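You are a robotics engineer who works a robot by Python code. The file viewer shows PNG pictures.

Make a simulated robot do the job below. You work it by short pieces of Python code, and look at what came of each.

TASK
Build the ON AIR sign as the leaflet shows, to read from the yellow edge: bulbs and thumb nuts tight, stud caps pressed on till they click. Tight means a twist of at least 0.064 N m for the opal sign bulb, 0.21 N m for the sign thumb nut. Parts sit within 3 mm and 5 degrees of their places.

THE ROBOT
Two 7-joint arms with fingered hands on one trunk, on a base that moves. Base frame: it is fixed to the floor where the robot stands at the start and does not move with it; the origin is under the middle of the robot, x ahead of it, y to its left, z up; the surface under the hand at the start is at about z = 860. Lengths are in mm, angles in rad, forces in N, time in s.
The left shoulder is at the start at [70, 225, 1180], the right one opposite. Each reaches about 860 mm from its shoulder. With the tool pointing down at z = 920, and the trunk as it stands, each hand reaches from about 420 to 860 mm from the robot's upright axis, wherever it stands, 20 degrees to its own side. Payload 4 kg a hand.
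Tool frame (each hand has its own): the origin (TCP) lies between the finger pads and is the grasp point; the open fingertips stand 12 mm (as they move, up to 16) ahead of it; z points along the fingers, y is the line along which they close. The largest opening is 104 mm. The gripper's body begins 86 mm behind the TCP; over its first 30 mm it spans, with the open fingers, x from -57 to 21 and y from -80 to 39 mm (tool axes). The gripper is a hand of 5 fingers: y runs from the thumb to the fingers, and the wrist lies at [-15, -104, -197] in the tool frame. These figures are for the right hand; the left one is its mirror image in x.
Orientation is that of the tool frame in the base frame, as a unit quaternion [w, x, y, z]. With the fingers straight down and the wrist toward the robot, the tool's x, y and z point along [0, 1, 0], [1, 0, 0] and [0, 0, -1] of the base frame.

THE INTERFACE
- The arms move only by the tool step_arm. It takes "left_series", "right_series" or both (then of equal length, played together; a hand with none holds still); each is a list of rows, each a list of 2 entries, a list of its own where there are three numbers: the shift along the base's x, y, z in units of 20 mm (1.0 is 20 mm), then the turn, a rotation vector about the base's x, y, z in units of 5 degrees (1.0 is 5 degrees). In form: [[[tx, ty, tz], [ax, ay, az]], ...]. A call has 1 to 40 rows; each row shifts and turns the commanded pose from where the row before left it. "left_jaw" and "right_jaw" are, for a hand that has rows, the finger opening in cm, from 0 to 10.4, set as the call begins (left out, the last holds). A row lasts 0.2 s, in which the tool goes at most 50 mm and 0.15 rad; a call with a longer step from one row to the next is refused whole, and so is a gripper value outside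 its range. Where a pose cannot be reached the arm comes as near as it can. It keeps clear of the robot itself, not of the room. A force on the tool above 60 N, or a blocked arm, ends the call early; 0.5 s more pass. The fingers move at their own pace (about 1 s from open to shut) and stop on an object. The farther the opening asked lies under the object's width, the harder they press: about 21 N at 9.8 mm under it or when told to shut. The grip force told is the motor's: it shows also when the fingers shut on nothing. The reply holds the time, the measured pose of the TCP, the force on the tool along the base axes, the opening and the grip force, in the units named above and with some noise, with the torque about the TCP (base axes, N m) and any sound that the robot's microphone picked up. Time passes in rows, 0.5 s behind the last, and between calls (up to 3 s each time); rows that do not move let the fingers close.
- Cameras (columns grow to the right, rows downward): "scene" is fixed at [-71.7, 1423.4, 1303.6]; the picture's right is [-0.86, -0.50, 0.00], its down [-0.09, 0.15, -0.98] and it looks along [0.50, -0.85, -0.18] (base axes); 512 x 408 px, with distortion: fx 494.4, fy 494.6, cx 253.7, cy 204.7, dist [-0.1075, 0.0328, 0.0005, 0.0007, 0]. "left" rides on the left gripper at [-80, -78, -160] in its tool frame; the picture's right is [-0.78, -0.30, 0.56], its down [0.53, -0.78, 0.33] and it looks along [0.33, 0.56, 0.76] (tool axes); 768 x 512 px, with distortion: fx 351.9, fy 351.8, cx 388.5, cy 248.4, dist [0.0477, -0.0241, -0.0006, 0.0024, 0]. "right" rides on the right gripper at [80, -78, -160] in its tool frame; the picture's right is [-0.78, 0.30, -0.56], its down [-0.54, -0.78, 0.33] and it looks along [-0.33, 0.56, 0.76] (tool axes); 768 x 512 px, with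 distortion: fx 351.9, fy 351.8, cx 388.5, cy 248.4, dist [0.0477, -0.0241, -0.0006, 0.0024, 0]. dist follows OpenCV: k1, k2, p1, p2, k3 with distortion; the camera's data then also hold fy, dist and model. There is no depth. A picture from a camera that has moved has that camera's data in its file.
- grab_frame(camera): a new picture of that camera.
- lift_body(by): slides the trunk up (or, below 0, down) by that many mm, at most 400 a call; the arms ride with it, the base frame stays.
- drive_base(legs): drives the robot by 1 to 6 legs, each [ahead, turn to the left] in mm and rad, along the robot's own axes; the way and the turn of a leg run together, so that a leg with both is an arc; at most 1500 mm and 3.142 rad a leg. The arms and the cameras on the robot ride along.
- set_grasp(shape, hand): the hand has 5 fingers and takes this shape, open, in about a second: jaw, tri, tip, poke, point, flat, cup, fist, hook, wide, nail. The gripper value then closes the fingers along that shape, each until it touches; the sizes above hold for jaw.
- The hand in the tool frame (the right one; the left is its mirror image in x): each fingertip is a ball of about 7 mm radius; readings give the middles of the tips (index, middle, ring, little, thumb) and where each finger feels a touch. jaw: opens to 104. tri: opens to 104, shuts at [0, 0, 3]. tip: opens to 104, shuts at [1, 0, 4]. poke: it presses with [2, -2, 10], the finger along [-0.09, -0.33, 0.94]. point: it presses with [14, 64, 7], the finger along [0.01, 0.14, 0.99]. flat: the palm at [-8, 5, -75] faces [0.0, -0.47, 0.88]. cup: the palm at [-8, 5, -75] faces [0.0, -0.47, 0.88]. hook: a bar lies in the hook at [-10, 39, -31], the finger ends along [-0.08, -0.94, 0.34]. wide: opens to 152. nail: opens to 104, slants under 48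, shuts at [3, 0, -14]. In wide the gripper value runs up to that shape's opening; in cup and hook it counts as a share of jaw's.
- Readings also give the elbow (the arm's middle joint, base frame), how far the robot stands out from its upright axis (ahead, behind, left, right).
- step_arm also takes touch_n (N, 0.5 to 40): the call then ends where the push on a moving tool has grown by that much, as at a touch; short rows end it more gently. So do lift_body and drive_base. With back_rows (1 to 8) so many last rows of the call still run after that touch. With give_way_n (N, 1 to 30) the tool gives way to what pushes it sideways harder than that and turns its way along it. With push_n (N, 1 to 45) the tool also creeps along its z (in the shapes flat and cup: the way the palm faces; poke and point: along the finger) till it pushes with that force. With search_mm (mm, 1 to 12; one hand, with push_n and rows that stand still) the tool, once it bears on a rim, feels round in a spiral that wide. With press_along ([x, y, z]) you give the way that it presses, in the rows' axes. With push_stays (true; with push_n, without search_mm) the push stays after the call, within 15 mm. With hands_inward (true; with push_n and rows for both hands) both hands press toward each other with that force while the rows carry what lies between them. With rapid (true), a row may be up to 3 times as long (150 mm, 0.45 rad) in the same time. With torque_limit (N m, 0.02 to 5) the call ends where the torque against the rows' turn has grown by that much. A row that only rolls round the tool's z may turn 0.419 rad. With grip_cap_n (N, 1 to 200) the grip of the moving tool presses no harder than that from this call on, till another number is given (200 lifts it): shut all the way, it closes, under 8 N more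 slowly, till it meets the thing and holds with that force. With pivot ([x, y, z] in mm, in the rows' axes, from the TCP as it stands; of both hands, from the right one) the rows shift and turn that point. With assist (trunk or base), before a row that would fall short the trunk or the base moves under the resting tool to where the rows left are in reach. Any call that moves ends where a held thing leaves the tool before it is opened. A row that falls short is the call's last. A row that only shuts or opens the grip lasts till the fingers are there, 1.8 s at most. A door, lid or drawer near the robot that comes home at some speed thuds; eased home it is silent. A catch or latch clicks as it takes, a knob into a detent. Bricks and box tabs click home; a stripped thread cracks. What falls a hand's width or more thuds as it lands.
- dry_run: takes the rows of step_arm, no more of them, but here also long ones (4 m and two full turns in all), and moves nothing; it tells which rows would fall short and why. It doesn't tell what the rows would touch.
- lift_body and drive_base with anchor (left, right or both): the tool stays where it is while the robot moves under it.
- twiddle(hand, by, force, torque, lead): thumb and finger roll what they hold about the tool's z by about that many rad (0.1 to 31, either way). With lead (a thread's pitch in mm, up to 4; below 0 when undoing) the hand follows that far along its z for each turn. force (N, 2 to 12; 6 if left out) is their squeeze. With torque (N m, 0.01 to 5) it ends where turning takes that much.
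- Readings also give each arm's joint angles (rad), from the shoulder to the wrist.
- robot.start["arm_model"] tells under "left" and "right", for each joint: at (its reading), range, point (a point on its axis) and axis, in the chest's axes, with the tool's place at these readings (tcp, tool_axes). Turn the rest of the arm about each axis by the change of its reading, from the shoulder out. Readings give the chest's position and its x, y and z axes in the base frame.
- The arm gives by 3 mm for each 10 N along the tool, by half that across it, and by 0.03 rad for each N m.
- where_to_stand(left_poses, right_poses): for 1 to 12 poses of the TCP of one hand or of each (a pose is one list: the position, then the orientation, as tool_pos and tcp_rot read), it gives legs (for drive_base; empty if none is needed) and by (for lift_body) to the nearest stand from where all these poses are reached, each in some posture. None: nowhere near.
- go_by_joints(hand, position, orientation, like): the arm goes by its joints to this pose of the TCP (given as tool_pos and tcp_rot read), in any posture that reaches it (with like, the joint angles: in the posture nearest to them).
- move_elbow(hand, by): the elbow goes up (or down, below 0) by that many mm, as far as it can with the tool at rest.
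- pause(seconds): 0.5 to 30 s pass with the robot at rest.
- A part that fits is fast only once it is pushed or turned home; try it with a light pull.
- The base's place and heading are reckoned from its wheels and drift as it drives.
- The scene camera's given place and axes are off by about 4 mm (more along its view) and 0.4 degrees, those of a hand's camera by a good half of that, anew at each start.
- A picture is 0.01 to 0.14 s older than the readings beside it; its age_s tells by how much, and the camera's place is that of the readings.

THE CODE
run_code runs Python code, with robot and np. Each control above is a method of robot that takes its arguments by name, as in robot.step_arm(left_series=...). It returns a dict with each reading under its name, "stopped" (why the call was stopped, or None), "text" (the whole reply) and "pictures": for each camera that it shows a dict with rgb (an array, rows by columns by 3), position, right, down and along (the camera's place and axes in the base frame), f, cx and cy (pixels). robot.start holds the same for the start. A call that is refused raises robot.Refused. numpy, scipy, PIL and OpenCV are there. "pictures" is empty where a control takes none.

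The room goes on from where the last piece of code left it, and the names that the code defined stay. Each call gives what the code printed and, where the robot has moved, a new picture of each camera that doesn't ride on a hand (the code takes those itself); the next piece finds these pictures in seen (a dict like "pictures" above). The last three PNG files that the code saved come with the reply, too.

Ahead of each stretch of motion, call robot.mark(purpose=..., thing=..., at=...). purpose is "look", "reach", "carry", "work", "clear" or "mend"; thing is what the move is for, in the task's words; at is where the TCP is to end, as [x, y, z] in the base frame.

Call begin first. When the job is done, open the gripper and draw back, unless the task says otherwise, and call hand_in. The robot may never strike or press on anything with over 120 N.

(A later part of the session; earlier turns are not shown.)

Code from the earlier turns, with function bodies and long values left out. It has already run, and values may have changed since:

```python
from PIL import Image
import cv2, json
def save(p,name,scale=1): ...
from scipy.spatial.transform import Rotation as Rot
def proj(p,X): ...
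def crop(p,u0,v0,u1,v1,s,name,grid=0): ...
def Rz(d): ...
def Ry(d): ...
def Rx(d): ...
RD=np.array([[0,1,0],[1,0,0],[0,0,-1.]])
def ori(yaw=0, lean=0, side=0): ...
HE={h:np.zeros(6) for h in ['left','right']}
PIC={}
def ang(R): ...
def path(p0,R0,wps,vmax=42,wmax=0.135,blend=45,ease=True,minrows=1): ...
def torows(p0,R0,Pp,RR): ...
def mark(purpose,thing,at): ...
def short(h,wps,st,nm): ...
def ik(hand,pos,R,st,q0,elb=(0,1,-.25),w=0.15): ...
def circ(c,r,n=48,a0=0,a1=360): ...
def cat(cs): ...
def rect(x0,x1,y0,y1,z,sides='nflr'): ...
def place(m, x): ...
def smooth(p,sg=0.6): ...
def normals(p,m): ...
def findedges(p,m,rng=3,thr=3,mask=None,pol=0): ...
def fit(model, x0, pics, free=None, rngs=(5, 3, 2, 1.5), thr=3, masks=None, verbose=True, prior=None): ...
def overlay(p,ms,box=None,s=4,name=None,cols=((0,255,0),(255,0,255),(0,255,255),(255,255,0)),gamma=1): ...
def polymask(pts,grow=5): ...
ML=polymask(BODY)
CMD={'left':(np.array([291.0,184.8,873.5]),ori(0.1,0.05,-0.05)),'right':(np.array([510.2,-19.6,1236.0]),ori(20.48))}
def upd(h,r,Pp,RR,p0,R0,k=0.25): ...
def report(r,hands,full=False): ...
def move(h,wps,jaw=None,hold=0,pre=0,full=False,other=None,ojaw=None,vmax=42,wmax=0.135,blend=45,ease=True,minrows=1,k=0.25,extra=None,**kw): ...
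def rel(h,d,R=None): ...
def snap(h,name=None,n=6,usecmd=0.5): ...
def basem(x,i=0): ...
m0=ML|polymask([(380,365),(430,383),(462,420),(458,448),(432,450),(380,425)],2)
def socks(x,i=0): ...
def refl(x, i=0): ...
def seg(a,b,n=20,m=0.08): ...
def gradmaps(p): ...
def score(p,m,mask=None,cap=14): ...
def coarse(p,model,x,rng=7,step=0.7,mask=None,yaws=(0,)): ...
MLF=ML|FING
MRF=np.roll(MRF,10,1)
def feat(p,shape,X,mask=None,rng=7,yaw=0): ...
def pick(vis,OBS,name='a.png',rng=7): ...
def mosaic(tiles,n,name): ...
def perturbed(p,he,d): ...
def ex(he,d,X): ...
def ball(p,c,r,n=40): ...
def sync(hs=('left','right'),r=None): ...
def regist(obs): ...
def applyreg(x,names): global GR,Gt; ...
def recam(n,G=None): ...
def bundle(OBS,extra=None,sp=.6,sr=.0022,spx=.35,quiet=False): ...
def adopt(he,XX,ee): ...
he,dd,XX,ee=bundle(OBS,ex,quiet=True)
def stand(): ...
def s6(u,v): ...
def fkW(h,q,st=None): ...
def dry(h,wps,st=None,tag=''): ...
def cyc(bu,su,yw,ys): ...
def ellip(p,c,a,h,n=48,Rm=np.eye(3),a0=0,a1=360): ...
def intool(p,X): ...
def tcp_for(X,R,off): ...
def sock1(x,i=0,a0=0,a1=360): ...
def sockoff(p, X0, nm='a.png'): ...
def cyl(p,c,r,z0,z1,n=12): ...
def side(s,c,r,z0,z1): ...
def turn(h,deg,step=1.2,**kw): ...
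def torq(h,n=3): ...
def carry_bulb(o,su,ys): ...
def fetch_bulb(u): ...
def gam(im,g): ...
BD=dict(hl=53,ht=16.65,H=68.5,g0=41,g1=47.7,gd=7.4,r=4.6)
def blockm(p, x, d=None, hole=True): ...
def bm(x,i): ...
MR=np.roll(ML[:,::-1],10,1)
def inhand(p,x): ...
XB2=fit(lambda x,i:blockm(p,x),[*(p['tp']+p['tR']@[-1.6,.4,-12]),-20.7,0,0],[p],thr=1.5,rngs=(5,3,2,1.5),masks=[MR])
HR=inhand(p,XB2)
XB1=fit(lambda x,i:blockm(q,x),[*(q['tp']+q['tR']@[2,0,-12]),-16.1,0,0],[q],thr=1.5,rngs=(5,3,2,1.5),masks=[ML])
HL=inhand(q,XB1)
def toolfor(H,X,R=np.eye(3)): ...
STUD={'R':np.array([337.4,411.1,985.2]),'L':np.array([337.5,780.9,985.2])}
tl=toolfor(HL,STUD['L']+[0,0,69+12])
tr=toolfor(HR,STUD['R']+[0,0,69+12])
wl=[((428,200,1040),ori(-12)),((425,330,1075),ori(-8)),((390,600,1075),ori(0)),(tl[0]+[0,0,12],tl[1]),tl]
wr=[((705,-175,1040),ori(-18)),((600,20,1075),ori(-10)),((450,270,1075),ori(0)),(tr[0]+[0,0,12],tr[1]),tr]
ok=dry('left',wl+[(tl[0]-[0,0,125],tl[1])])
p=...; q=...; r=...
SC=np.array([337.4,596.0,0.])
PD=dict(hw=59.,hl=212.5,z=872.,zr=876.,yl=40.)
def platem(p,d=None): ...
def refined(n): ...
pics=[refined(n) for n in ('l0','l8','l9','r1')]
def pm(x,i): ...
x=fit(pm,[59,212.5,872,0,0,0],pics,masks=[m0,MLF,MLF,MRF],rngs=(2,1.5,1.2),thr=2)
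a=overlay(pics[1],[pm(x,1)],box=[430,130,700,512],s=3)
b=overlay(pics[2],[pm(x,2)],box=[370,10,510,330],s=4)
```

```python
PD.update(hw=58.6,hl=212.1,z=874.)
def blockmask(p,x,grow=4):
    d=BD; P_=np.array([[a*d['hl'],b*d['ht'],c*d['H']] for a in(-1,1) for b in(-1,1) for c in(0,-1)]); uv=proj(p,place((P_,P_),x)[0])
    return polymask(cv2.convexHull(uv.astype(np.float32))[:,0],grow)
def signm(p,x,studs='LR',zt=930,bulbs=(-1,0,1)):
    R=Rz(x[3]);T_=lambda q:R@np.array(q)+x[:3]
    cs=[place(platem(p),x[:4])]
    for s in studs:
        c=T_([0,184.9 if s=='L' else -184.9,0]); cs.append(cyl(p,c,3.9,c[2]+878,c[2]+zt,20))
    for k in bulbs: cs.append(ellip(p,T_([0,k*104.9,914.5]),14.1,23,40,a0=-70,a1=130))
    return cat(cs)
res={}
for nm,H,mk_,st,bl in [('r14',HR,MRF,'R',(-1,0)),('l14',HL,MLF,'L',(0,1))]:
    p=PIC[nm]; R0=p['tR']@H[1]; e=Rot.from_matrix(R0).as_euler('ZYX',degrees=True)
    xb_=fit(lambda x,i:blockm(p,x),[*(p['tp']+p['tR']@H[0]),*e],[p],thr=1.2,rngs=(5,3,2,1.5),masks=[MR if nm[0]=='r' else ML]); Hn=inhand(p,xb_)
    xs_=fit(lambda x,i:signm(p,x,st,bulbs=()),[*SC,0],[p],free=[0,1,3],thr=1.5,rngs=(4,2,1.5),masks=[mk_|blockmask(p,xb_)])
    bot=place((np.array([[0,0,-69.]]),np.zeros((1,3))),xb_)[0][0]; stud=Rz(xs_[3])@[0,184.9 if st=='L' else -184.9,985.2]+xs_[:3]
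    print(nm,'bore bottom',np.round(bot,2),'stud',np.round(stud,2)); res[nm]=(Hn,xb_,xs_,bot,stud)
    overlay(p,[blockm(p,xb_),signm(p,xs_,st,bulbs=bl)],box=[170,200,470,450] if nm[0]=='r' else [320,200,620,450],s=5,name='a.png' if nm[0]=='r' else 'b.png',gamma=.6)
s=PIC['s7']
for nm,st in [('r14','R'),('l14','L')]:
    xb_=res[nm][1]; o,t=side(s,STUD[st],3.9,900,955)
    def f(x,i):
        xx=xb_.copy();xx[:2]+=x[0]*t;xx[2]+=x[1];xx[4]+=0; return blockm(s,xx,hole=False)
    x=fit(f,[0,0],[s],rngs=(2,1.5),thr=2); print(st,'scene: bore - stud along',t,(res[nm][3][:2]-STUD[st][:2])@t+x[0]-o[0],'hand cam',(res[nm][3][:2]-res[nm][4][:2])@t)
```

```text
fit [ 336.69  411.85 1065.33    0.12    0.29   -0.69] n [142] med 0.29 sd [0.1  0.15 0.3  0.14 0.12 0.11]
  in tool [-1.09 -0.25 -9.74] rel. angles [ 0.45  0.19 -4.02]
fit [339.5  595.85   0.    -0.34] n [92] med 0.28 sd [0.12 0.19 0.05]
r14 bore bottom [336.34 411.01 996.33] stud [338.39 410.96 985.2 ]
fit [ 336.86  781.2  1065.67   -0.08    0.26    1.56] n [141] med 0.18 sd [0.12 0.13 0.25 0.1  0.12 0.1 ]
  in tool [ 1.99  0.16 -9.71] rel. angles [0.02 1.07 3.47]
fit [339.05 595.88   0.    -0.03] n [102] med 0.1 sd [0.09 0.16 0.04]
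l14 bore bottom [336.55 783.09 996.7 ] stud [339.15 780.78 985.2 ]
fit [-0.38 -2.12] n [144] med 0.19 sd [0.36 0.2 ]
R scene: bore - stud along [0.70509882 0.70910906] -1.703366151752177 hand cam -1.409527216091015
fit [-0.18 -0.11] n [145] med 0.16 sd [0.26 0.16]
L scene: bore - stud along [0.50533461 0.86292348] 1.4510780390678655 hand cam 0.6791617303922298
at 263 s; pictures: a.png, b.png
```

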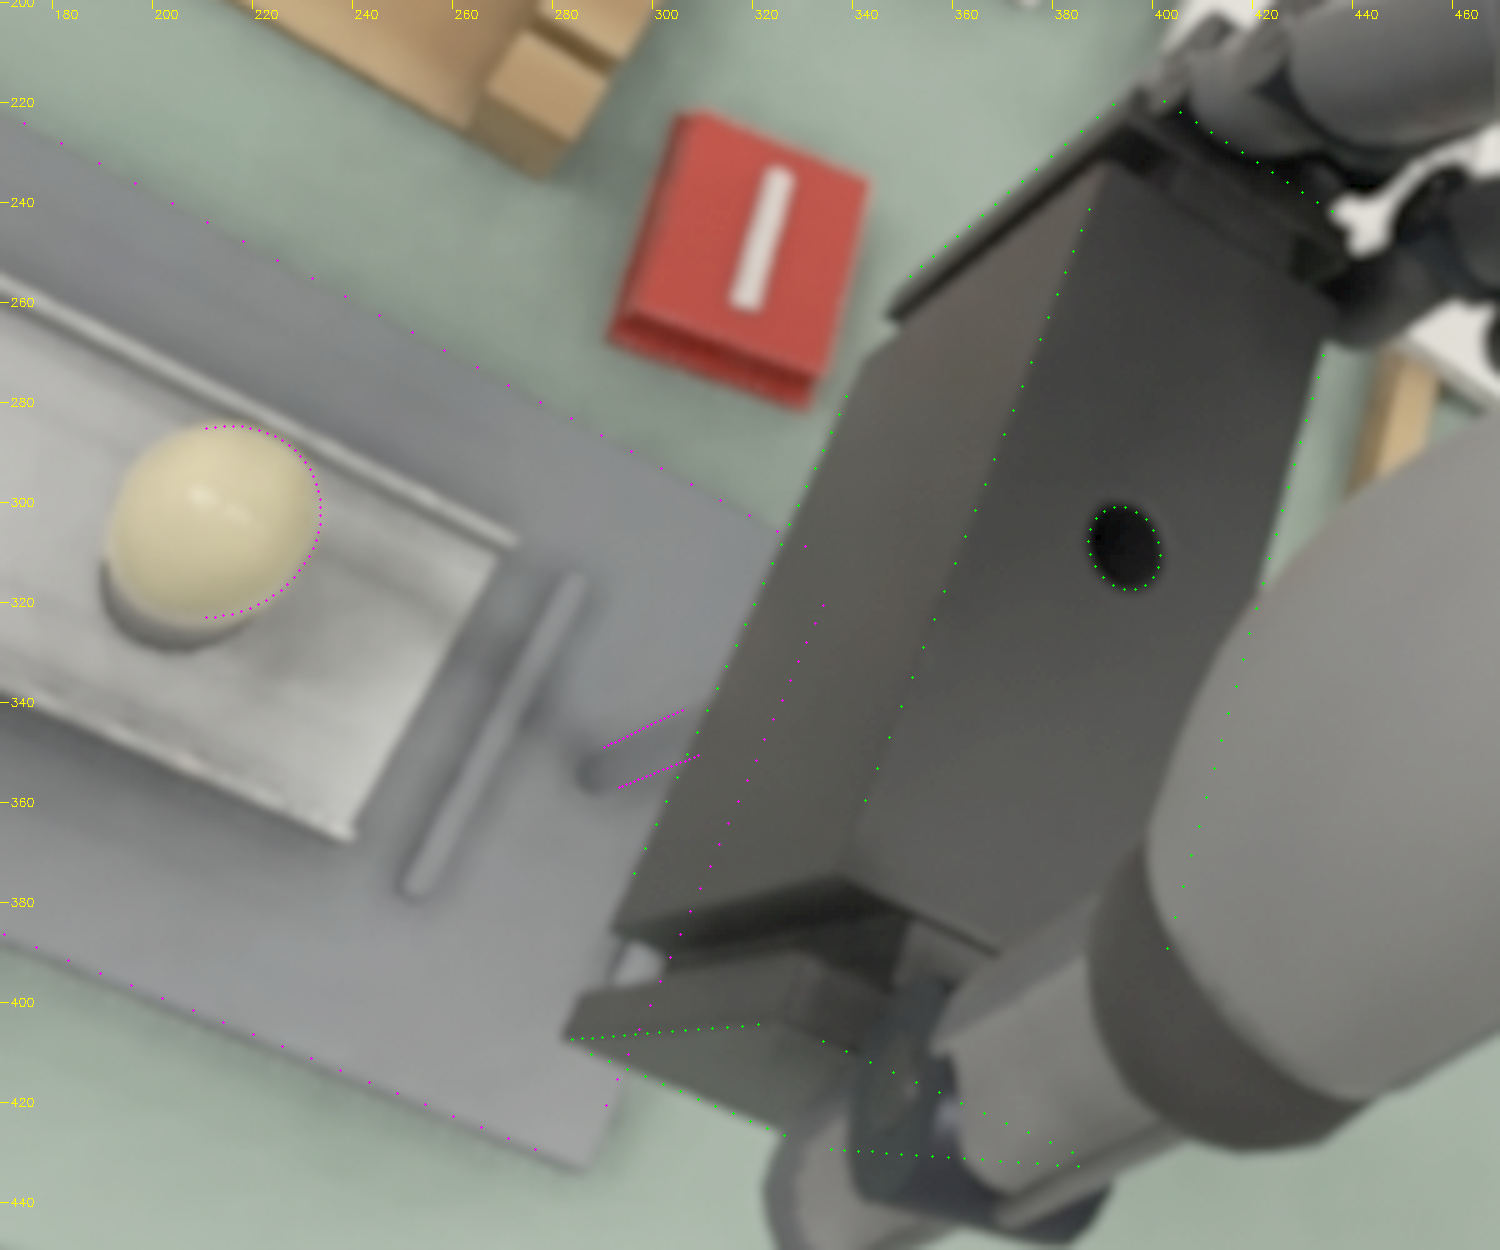

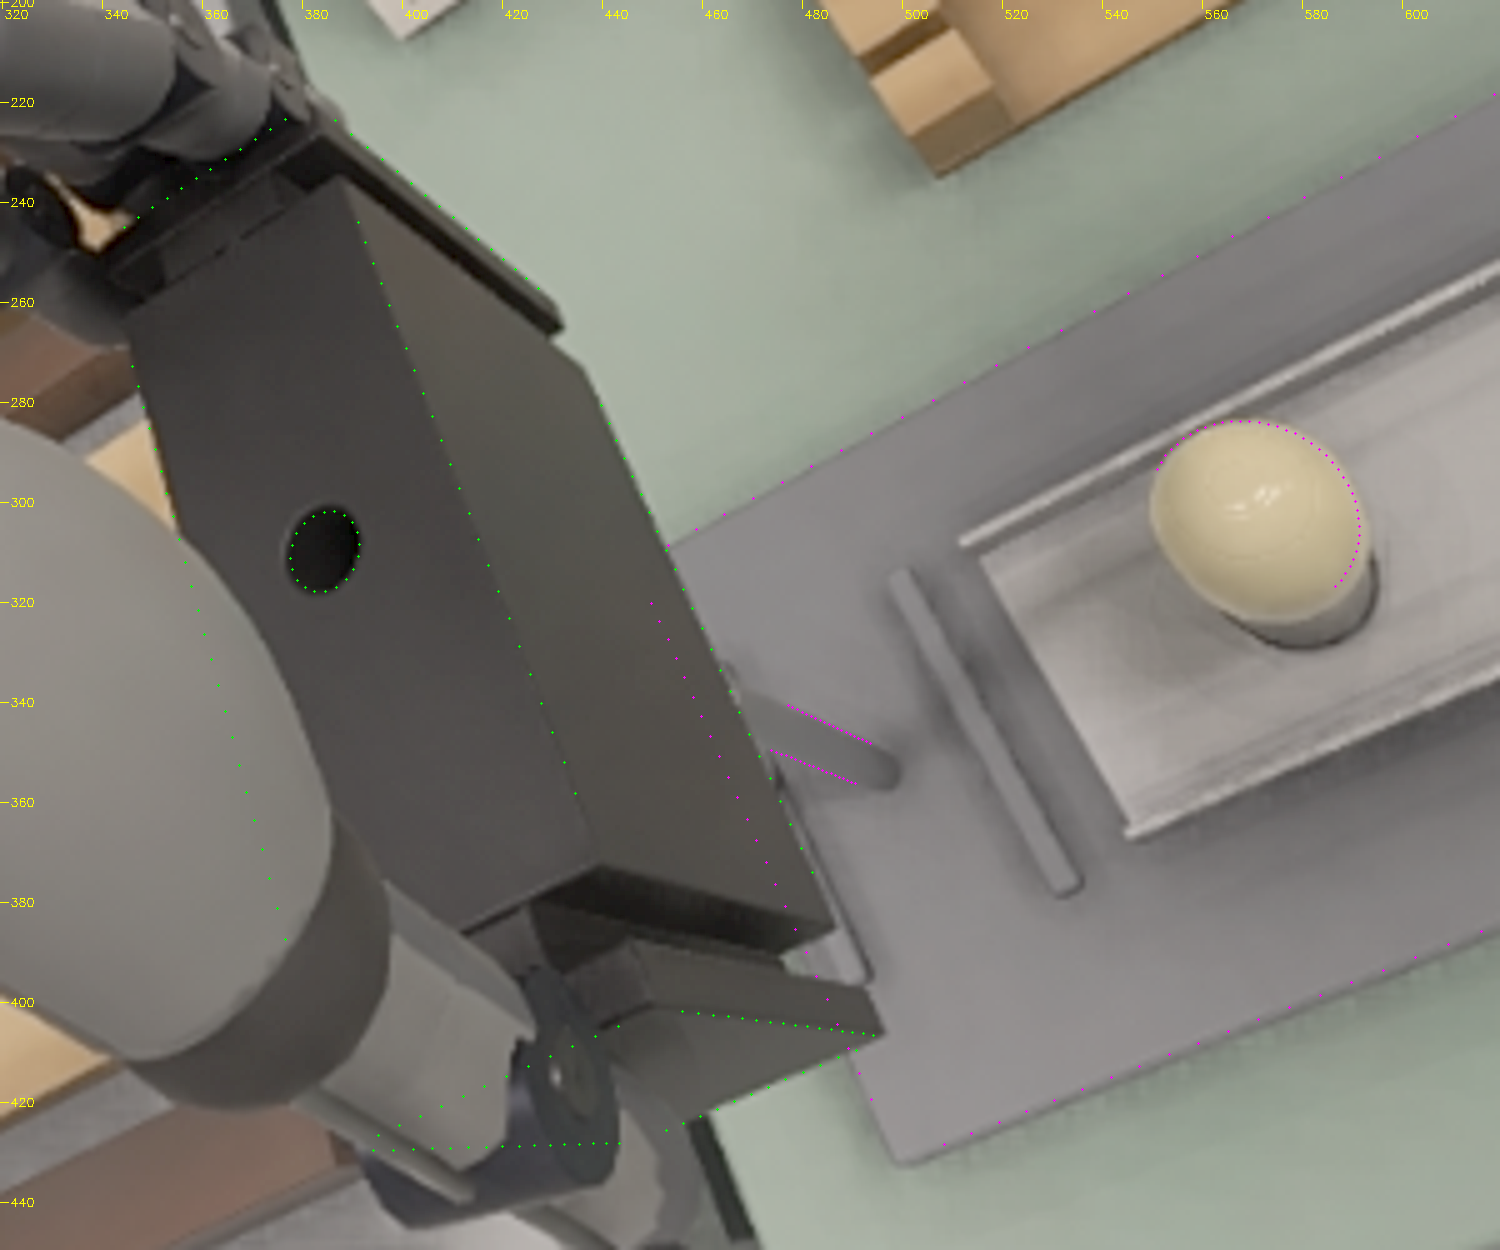

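```python
def corr(h,xobj,pivot,d,yaw=0):
    # new command that levels the object, turns it to yaw and shifts its point pivot by d; object pose as seen in the last picture
    Ro=Rz(xobj[3])@Ry(xobj[4])@Rx(xobj[5]); dR=Rz(yaw)@Ro.T; P_,R_=CMD[h]
    return np.array(pivot)+dR@(P_-np.array(pivot))+np.array(d),dR@R_
cr=corr('right',res['r14'][1],res['r14'][3],(2.1,0.1,0),-0.15); cl=corr('left',res['l14'][1],res['l14'][3],(2.2,-2.7,0),-0.03)
print(cr[0],ang(cr[1]),cl[0],ang(cl[1]))
mark('carry','end block',cl[0]-[0,0,122])
r=move('left',[(cl[0]-[0,0,5],cl[1])],other=[(cr[0]-[0,0,5],cr[1])],minrows=2,hold=1)
r=move('left',[rel('left',(0,0,-30))],other=[rel('right',(0,0,-30))],vmax=4,ease=False,touch_n=3)
s=snap('scene'); crop(s,150,190,330,330,8,'c.png',10);
```

```text
[ 339.00384283  412.31234431 1055.58626409] [-0.48  0.26  4.2 ] [ 338.28314465  777.46608887 1056.26256507] [-0.12  0.99 -3.49]
   left_touch: [[-7.1, 54.0, -9.0], [10.6, 53.5, 4.2], -, -, [-0.3, -53.6, -11.1]]
   right_touch: [[7.6, 54.0, -9.1], [-11.2, 54.0, 4.6], -, -, [0.2, -54.3, -9.8]]
left W [ 337.2  777.5 1051.1] [-0.21  0.92 -3.28] cmd [ 338.3  777.5 1051.1] [-0.14  0.97 -3.44] F [-0.4 -0.3 -1.3] T [0.012 0.026 0.02 ] gap 105.7 grip 20.9 elbow [ -76.  800. 1223.] t 263.7
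right W [ 339.3  412.8 1050.6] [-0.7   0.44  4.03] cmd [ 339.   412.4 1050.5] [-0.53  0.3   4.16] F [ 0.3  0.5 -1.6] T [-0.004  0.009  0.   ] gap 98.8 grip 20.8 elbow [ 434.  168. 1352.] t 263.7
   left_touch: [[-7.0, 54.4, -9.1], [11.0, 53.8, 4.2], -, -, [0.3, -54.6, -12.2]]
   right_touch: [[6.1, 54.3, -9.7], [-10.8, 54.1, 4.3], -, -, [-0.1, -53.4, -10.1]]
left W [ 338.2  776.4 1022. ] [-0.24  0.91 -3.35] cmd [ 338.3  777.3 1021.2] [-0.16  0.96 -3.41] F [ 0.5 -0.5 -0.7] T [ 0.02  -0.025  0.02 ] gap 105.7 grip 21.0 elbow [ -80.  795. 1216.] t 265.8
right W [ 339.3  412.9 1020.6] [-0.68  0.55  4.  ] cmd [ 339.   412.5 1020.4] [-0.57  0.36  4.12] F [ 1.   0.1 -1.7] T [-0.013  0.006 -0.01 ] gap 99.1 grip 20.9 elbow [ 435.  178. 1331.] t 265.8
at 266 s; pictures: scene, c.png
```

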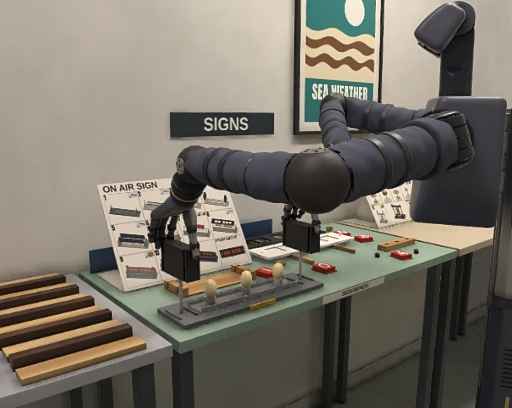

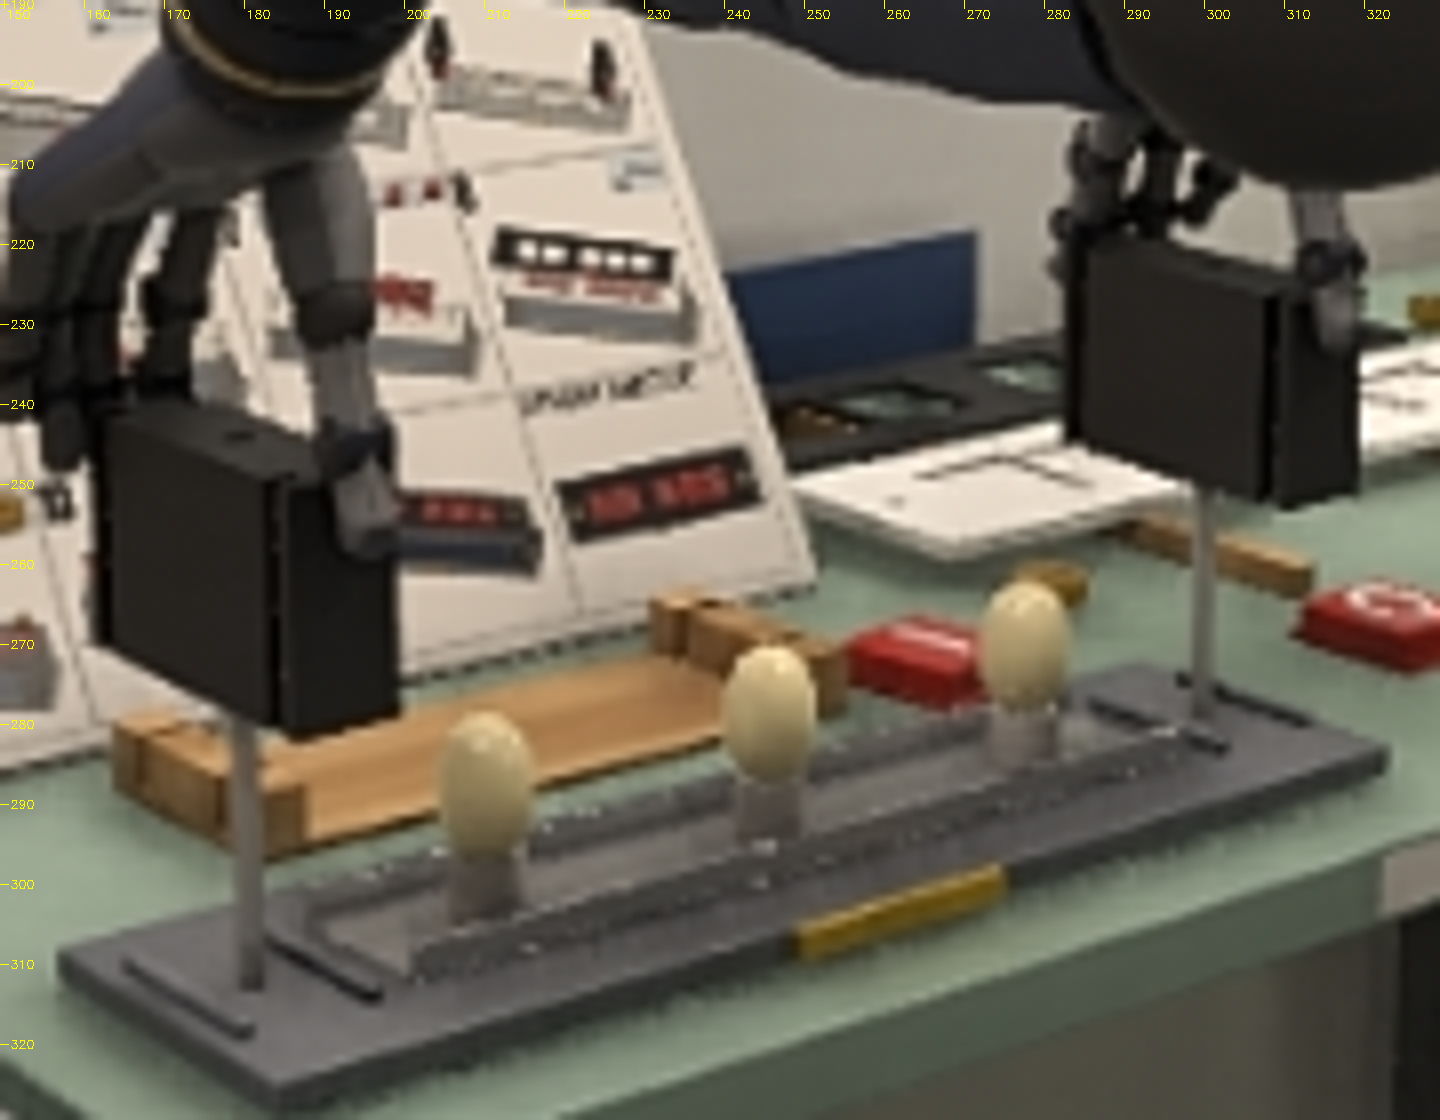

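```python
print(dry('right',[rel('right',(0,0,-90))]),dry('left',[rel('left',(0,0,-90))]))
r=move('left',[rel('left',(0,0,-91))],other=[rel('right',(0,0,-90.5))],vmax=5,ease=False,touch_n=4)
s=snap('scene'); crop(s,150,190,330,330,8,'c.png',10)
p=snap('right','r15'); q=snap('left','l15'); crop(p,200,150,500,500,3,'a.png'); crop(q,280,150,580,500,3,'b.png');
```

```text
right every row is in reach
 left every row is in reach
True True
   left_touch: [[-5.9, 54.1, -8.9], [11.1, 53.9, 3.6], -, -, [0.6, -54.2, -12.3]]
   right_touch: [[6.0, 54.5, -9.0], [-10.9, 54.6, 4.4], -, -, [0.1, -53.9, -10.5]]
   stopped in row 3 (right hand): the force on the tool changed by as much as was asked; the commanded pose now lies on the row's line, as far along as the tool got
left W [ 338.5  776.3 1017.4] [-0.26  0.98 -3.28] cmd [ 338.3  777.1 1017.2] [-0.19  0.96 -3.38] F [-0.2  0.8 -0.9] T [-0.063 -0.002  0.02 ] gap 105.7 grip 21.0 elbow [ -82.  795. 1212.] t 266.9
right W [ 337.8  412.7 1019.1] [-0.67  0.44  4.04] cmd [ 338.9  412.5 1019. ] [-0.6   0.38  4.1 ] F [-0.1  0.2 -2. ] T [ 0.039 -0.018  0.02 ] gap 99.2 grip 20.7 elbow [ 434.  179. 1331.] t 266.9
at 267 s; pictures: scene, c.png, a.png, b.png
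```

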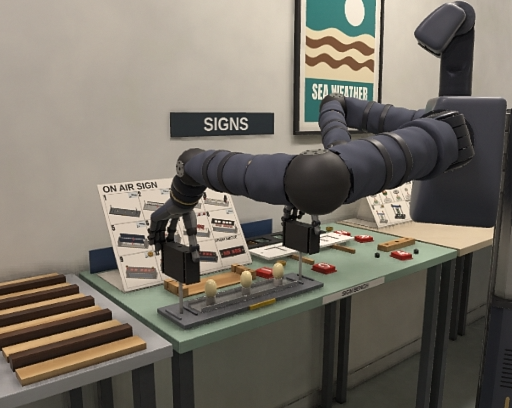

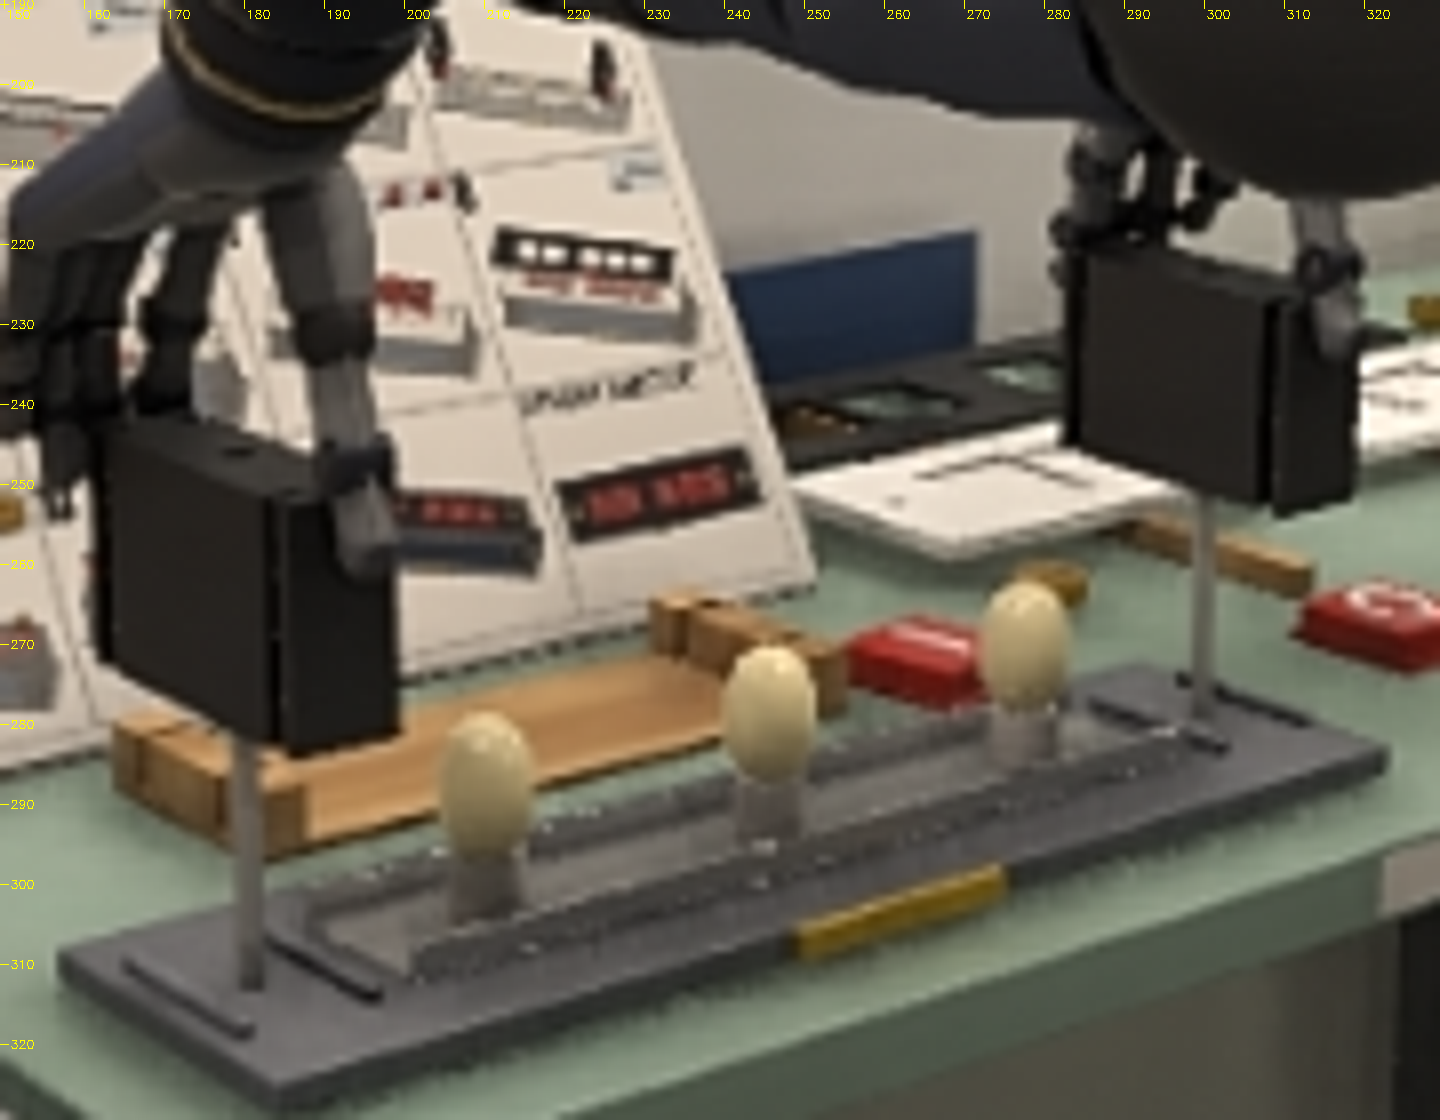

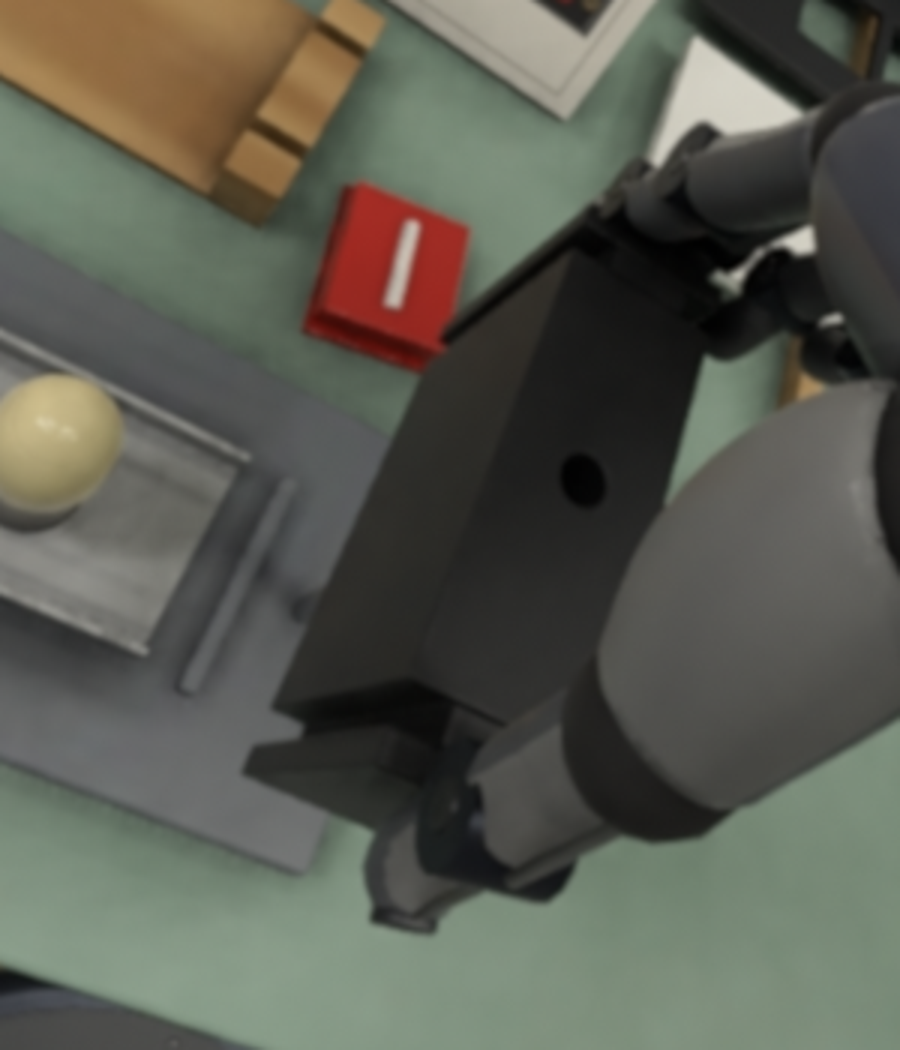

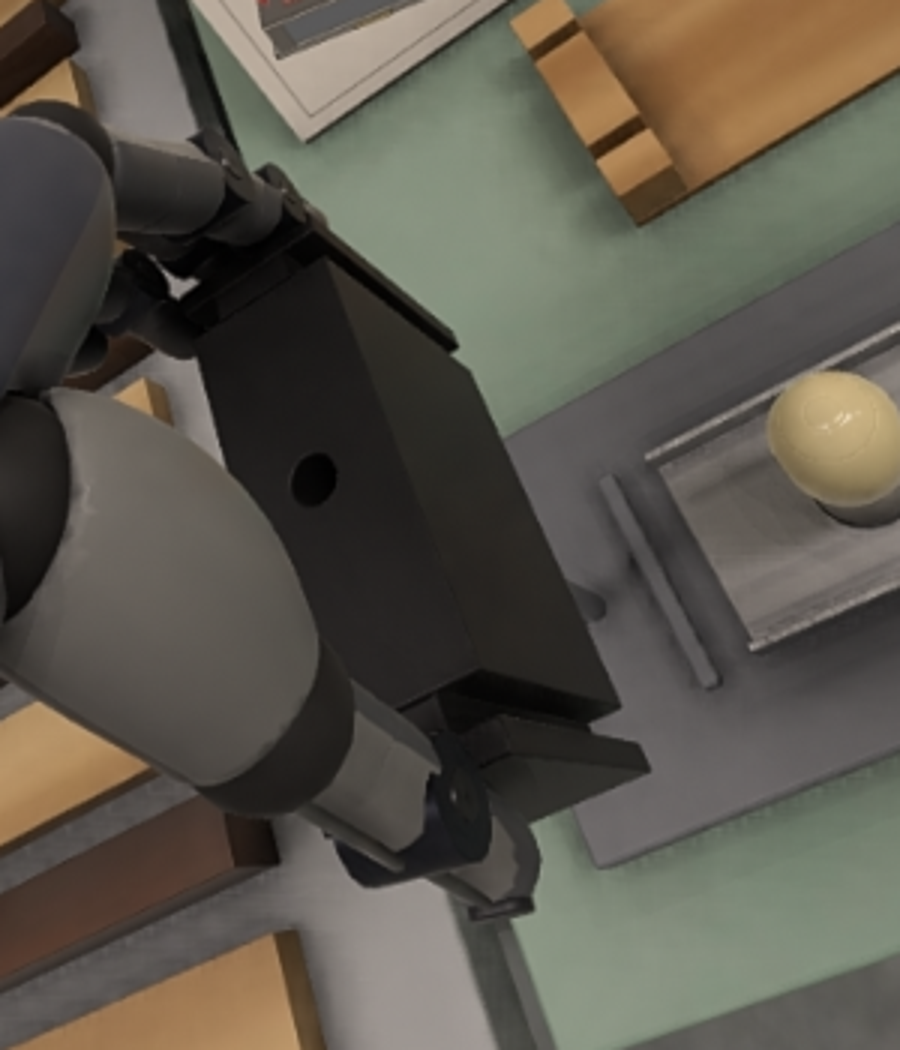

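```python
s=snap('scene','s8')
HR,HL=res['r14'][0],res['l14'][0]
def measblock(nm,H,st):
    p=PIC[nm]; rr=nm[0]=='r'; R0=p['tR']@H[1]; e=Rot.from_matrix(R0).as_euler('ZYX',degrees=True)
    xb_=fit(lambda x,i:blockm(p,x),[*(p['tp']+p['tR']@H[0]),*e],[p],thr=1.2,rngs=(4,3,2,1.5),masks=[MR if rr else ML]); Hn=inhand(p,xb_)
    xs_=fit(lambda x,i:signm(p,x,'',bulbs=((-1,) if rr else (1,))),[338.5,596,0,0],[p],free=[0,1,3],thr=1.5,rngs=(4,2,1.5),masks=[(MRF if rr else MLF)|blockmask(p,xb_)])
    bot=place((np.array([[0,0,-69.]]),np.zeros((1,3))),xb_)[0][0]; stud=Rz(xs_[3])@[0,184.9 if st=='L' else -184.9,985.2]+xs_[:3]
    print(nm,'bore bottom',np.round(bot,2),'stud',np.round(stud,2)); res[nm]=(Hn,xb_,xs_,bot,stud)
    o,t=side(s,STUD[st],3.9,885,945)
    def f(x,i):
        xx=xb_.copy();xx[:2]+=x[0]*t;xx[2]+=x[1]; return blockm(s,xx,hole=False)
    x=fit(f,[0,0],[s],rngs=(2,1.5),thr=2,verbose=False); print(st,'scene: bore - stud along',t,(bot[:2]-STUD[st][:2])@t+x[0]-o[0],'hand cam',(bot[:2]-stud[:2])@t)
measblock('r15',HR,'R'); measblock('l15',HL,'L')
crop(PIC['l5'],715,90,768,240,7,'a.png',10); crop(PIC['l8'],450,130,510,210,12,'b.png',10);
```

```text
fit [ 336.63  411.4  1029.31   -0.5    -0.63    0.29] n [139] med 0.21 sd [0.13 0.14 0.29 0.13 0.12 0.1 ]
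  in tool [ -0.59  -1.1  -10.33] rel. angles [ 0.21 -0.17 -3.76]
fit [338.24 595.71   0.    -0.24] n [99] med 0.4 sd [0.12 0.17 0.05]
r15 bore bottom [337.39 411.73 960.32] stud [337.48 410.81 985.2 ]
R scene: bore - stud along [0.70509882 0.70910906] 0.9154365869019809 hand cam 0.5966305190239944
fit [ 338.47  778.91 1026.87   -0.23    0.03    0.23] n [143] med 0.16 sd [0.12 0.13 0.28 0.09 0.11 0.09]
  in tool [ 2.02  0.1  -9.58] rel. angles [0.03 1.01 3.51]
fit [339.24 594.4    0.    -0.14] n [103] med 0.16 sd [0.1  0.11 0.05]
l15 bore bottom [338.44 779.19 957.87] stud [339.7 779.3 985.2]
L scene: bore - stud along [0.50533461 0.86292348] 0.37356414445076247 hand cam -0.7375233000127249
at 267 s; pictures: a.png, b.png
```

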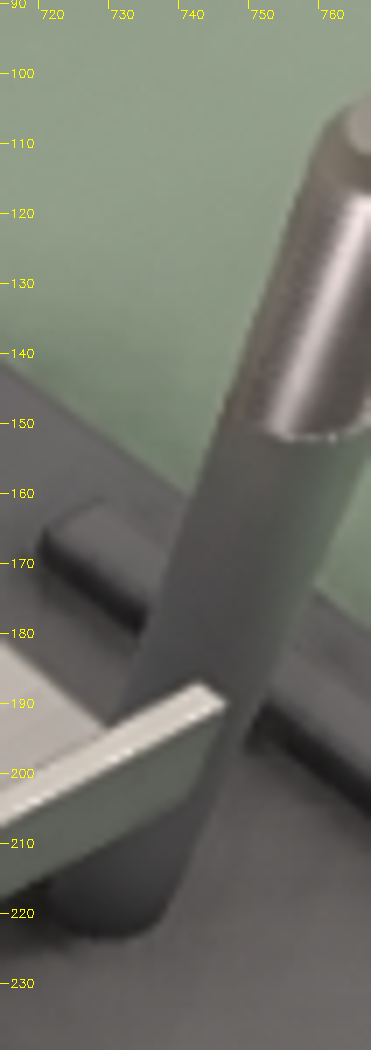

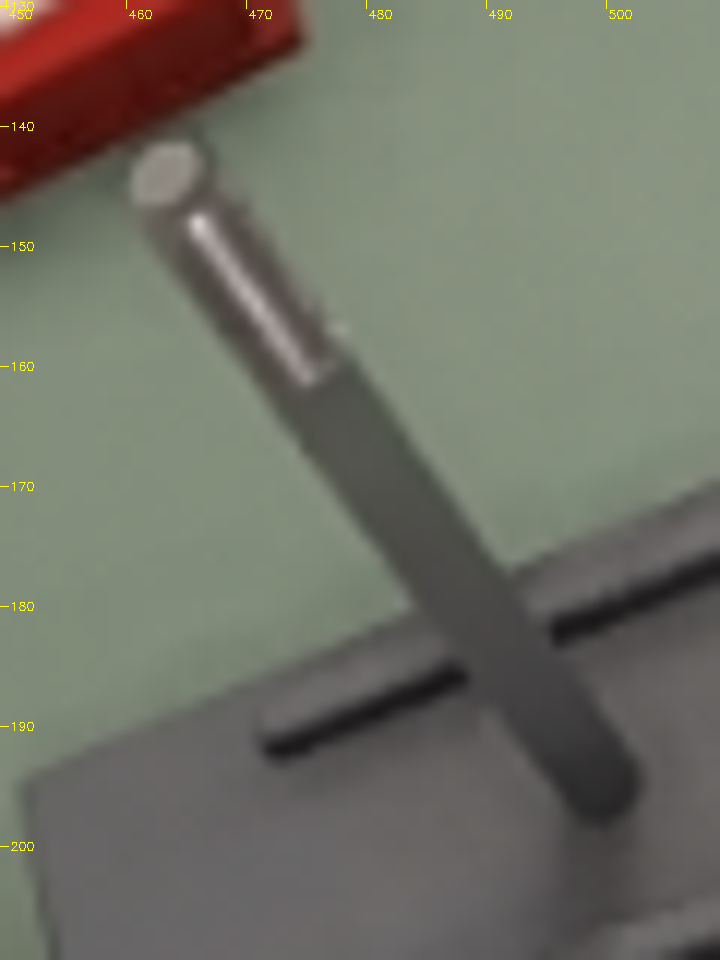

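```python
r=move('left',[rel('left',(0.2,0,-2)),rel('left',(0.2,0,-87))],other=[rel('right',(-0.1,-0.8,-0.5)),rel('right',(-0.1,-0.8,-88.5))],vmax=5,blend=0,ease=False,touch_n=6)
s=snap('scene'); crop(s,150,190,330,330,8,'c.png',10);
```

```text
left_touch: [[-5.7, 53.1, -8.4], [11.2, 52.7, 4.6], -, -, [0.6, -54.7, -10.5]]
   right_touch: [[6.0, 53.9, -8.7], [-10.9, 53.8, 4.1], -, -, [0.2, -54.4, -8.3]]
   stopped in row 18 (right hand): the force on the tool changed by as much as was asked; the commanded pose now lies on the row's line, as far along as the tool got
left W [337.3 778.1 936.4] [-0.22  0.85 -3.18] cmd [338.4 777.2 935.7] [-0.2   0.94 -3.33] F [ 0.9  0.4 -1.5] T [ 0.034 -0.062 -0.01 ] gap 105.8 grip 21.0 elbow [ -76.  789. 1187.] t 271.4
right W [338.8 412.3 935.8] [-0.62  0.35  4.05] cmd [338.7 411.7 935.5] [-0.6   0.38  4.09] F [ 1.   1.6 -1. ] T [-0.023  0.034  0.03 ] gap 99.2 grip 21.0 elbow [ 434.  200. 1276.] t 271.4
at 271 s; pictures: scene, c.png
```

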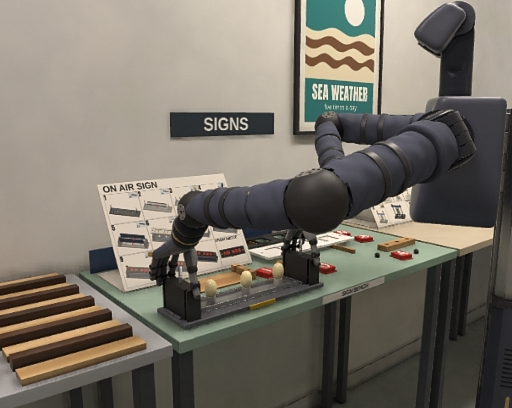

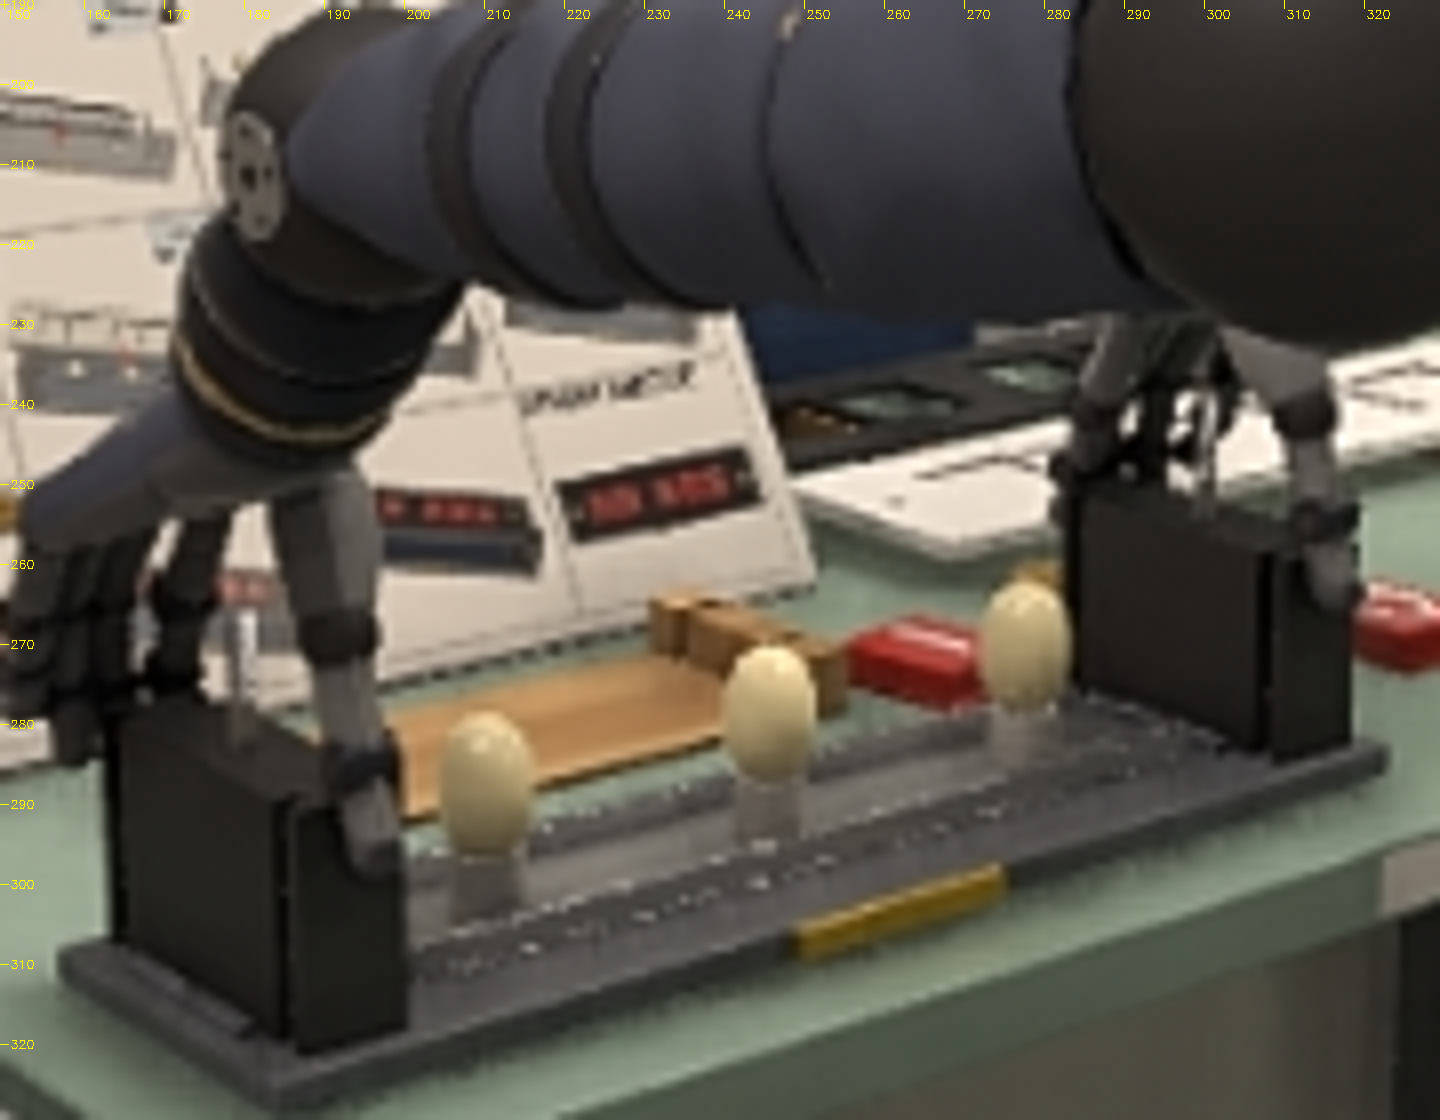

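```python
r=move('left',[rel('left',(0,0,-5))],vmax=2,ease=False,touch_n=4)
p=snap('right','r16'); q=snap('left','l16'); s=snap('scene')
measblock('r16',res['r15'][0],'R'); measblock('l16',res['l15'][0],'L')
overlay(p,[blockm(p,res['r16'][1]),signm(p,res['r16'][2],'',bulbs=(-1,))],box=[150,170,470,500],s=3,name='a.png',gamma=.6)
overlay(q,[blockm(q,res['l16'][1]),signm(q,res['l16'][2],'',bulbs=(1,))],box=[310,170,630,500],s=3,name='b.png',gamma=.6);
```

```text
left_touch: [[-6.0, 53.9, -8.0], [11.2, 52.9, 4.8], -, -, [0.4, -54.9, -10.7]]
   right_touch: [[7.3, 52.0, -7.6], [-9.5, 54.3, 4.0], -, -, [-0.1, -53.9, -9.0]]
   stopped in row 3 (left hand): the force on the tool changed by as much as was asked; the commanded pose now lies on the row's line, as far along as the tool got
left W [337.7 777.9 935.9] [-0.22  0.88 -3.18] cmd [338.4 777.3 935.2] [-0.2   0.92 -3.29] F [ 0.5 -0.4 -0.9] T [ 0.02  -0.025 -0.04 ] gap 105.8 grip 21.1 elbow [ -73.  789. 1184.] t 272.6
fit [337.55 410.83 944.51   0.24  -0.28   0.87] n [134] med 0.2 sd [0.14 0.13 0.31 0.12 0.12 0.1 ]
  in tool [-0.77 -0.96 -8.75] rel. angles [ 0.9   0.16 -3.19]
fit [339.14 595.79   0.    -0.1 ] n [96] med 0.22 sd [0.08 0.13 0.05]
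r16 bore bottom [337.89 411.88 875.52] stud [338.83 410.89 985.2 ]
R scene: bore - stud along [0.70509882 0.70910906] -0.9992876874838043 hand cam 0.04006579052017502
fit [336.76 780.36 944.27  -0.15  -0.03   0.27] n [136] med 0.14 sd [0.13 0.15 0.35 0.09 0.12 0.1 ]
  in tool [ 2.01 -0.78 -8.48] rel. angles [0.06 0.84 3.45]
fit [337.44 596.01   0.    -0.23] n [97] med 0.27 sd [0.09 0.11 0.05]
l16 bore bottom [336.8  780.68 875.27] stud [338.17 780.91 985.2 ]
L scene: bore - stud along [0.50533461 0.86292348] 0.921828659698464 hand cam -0.8868120281046136
at 273 s; pictures: scene, a.png, b.png
```

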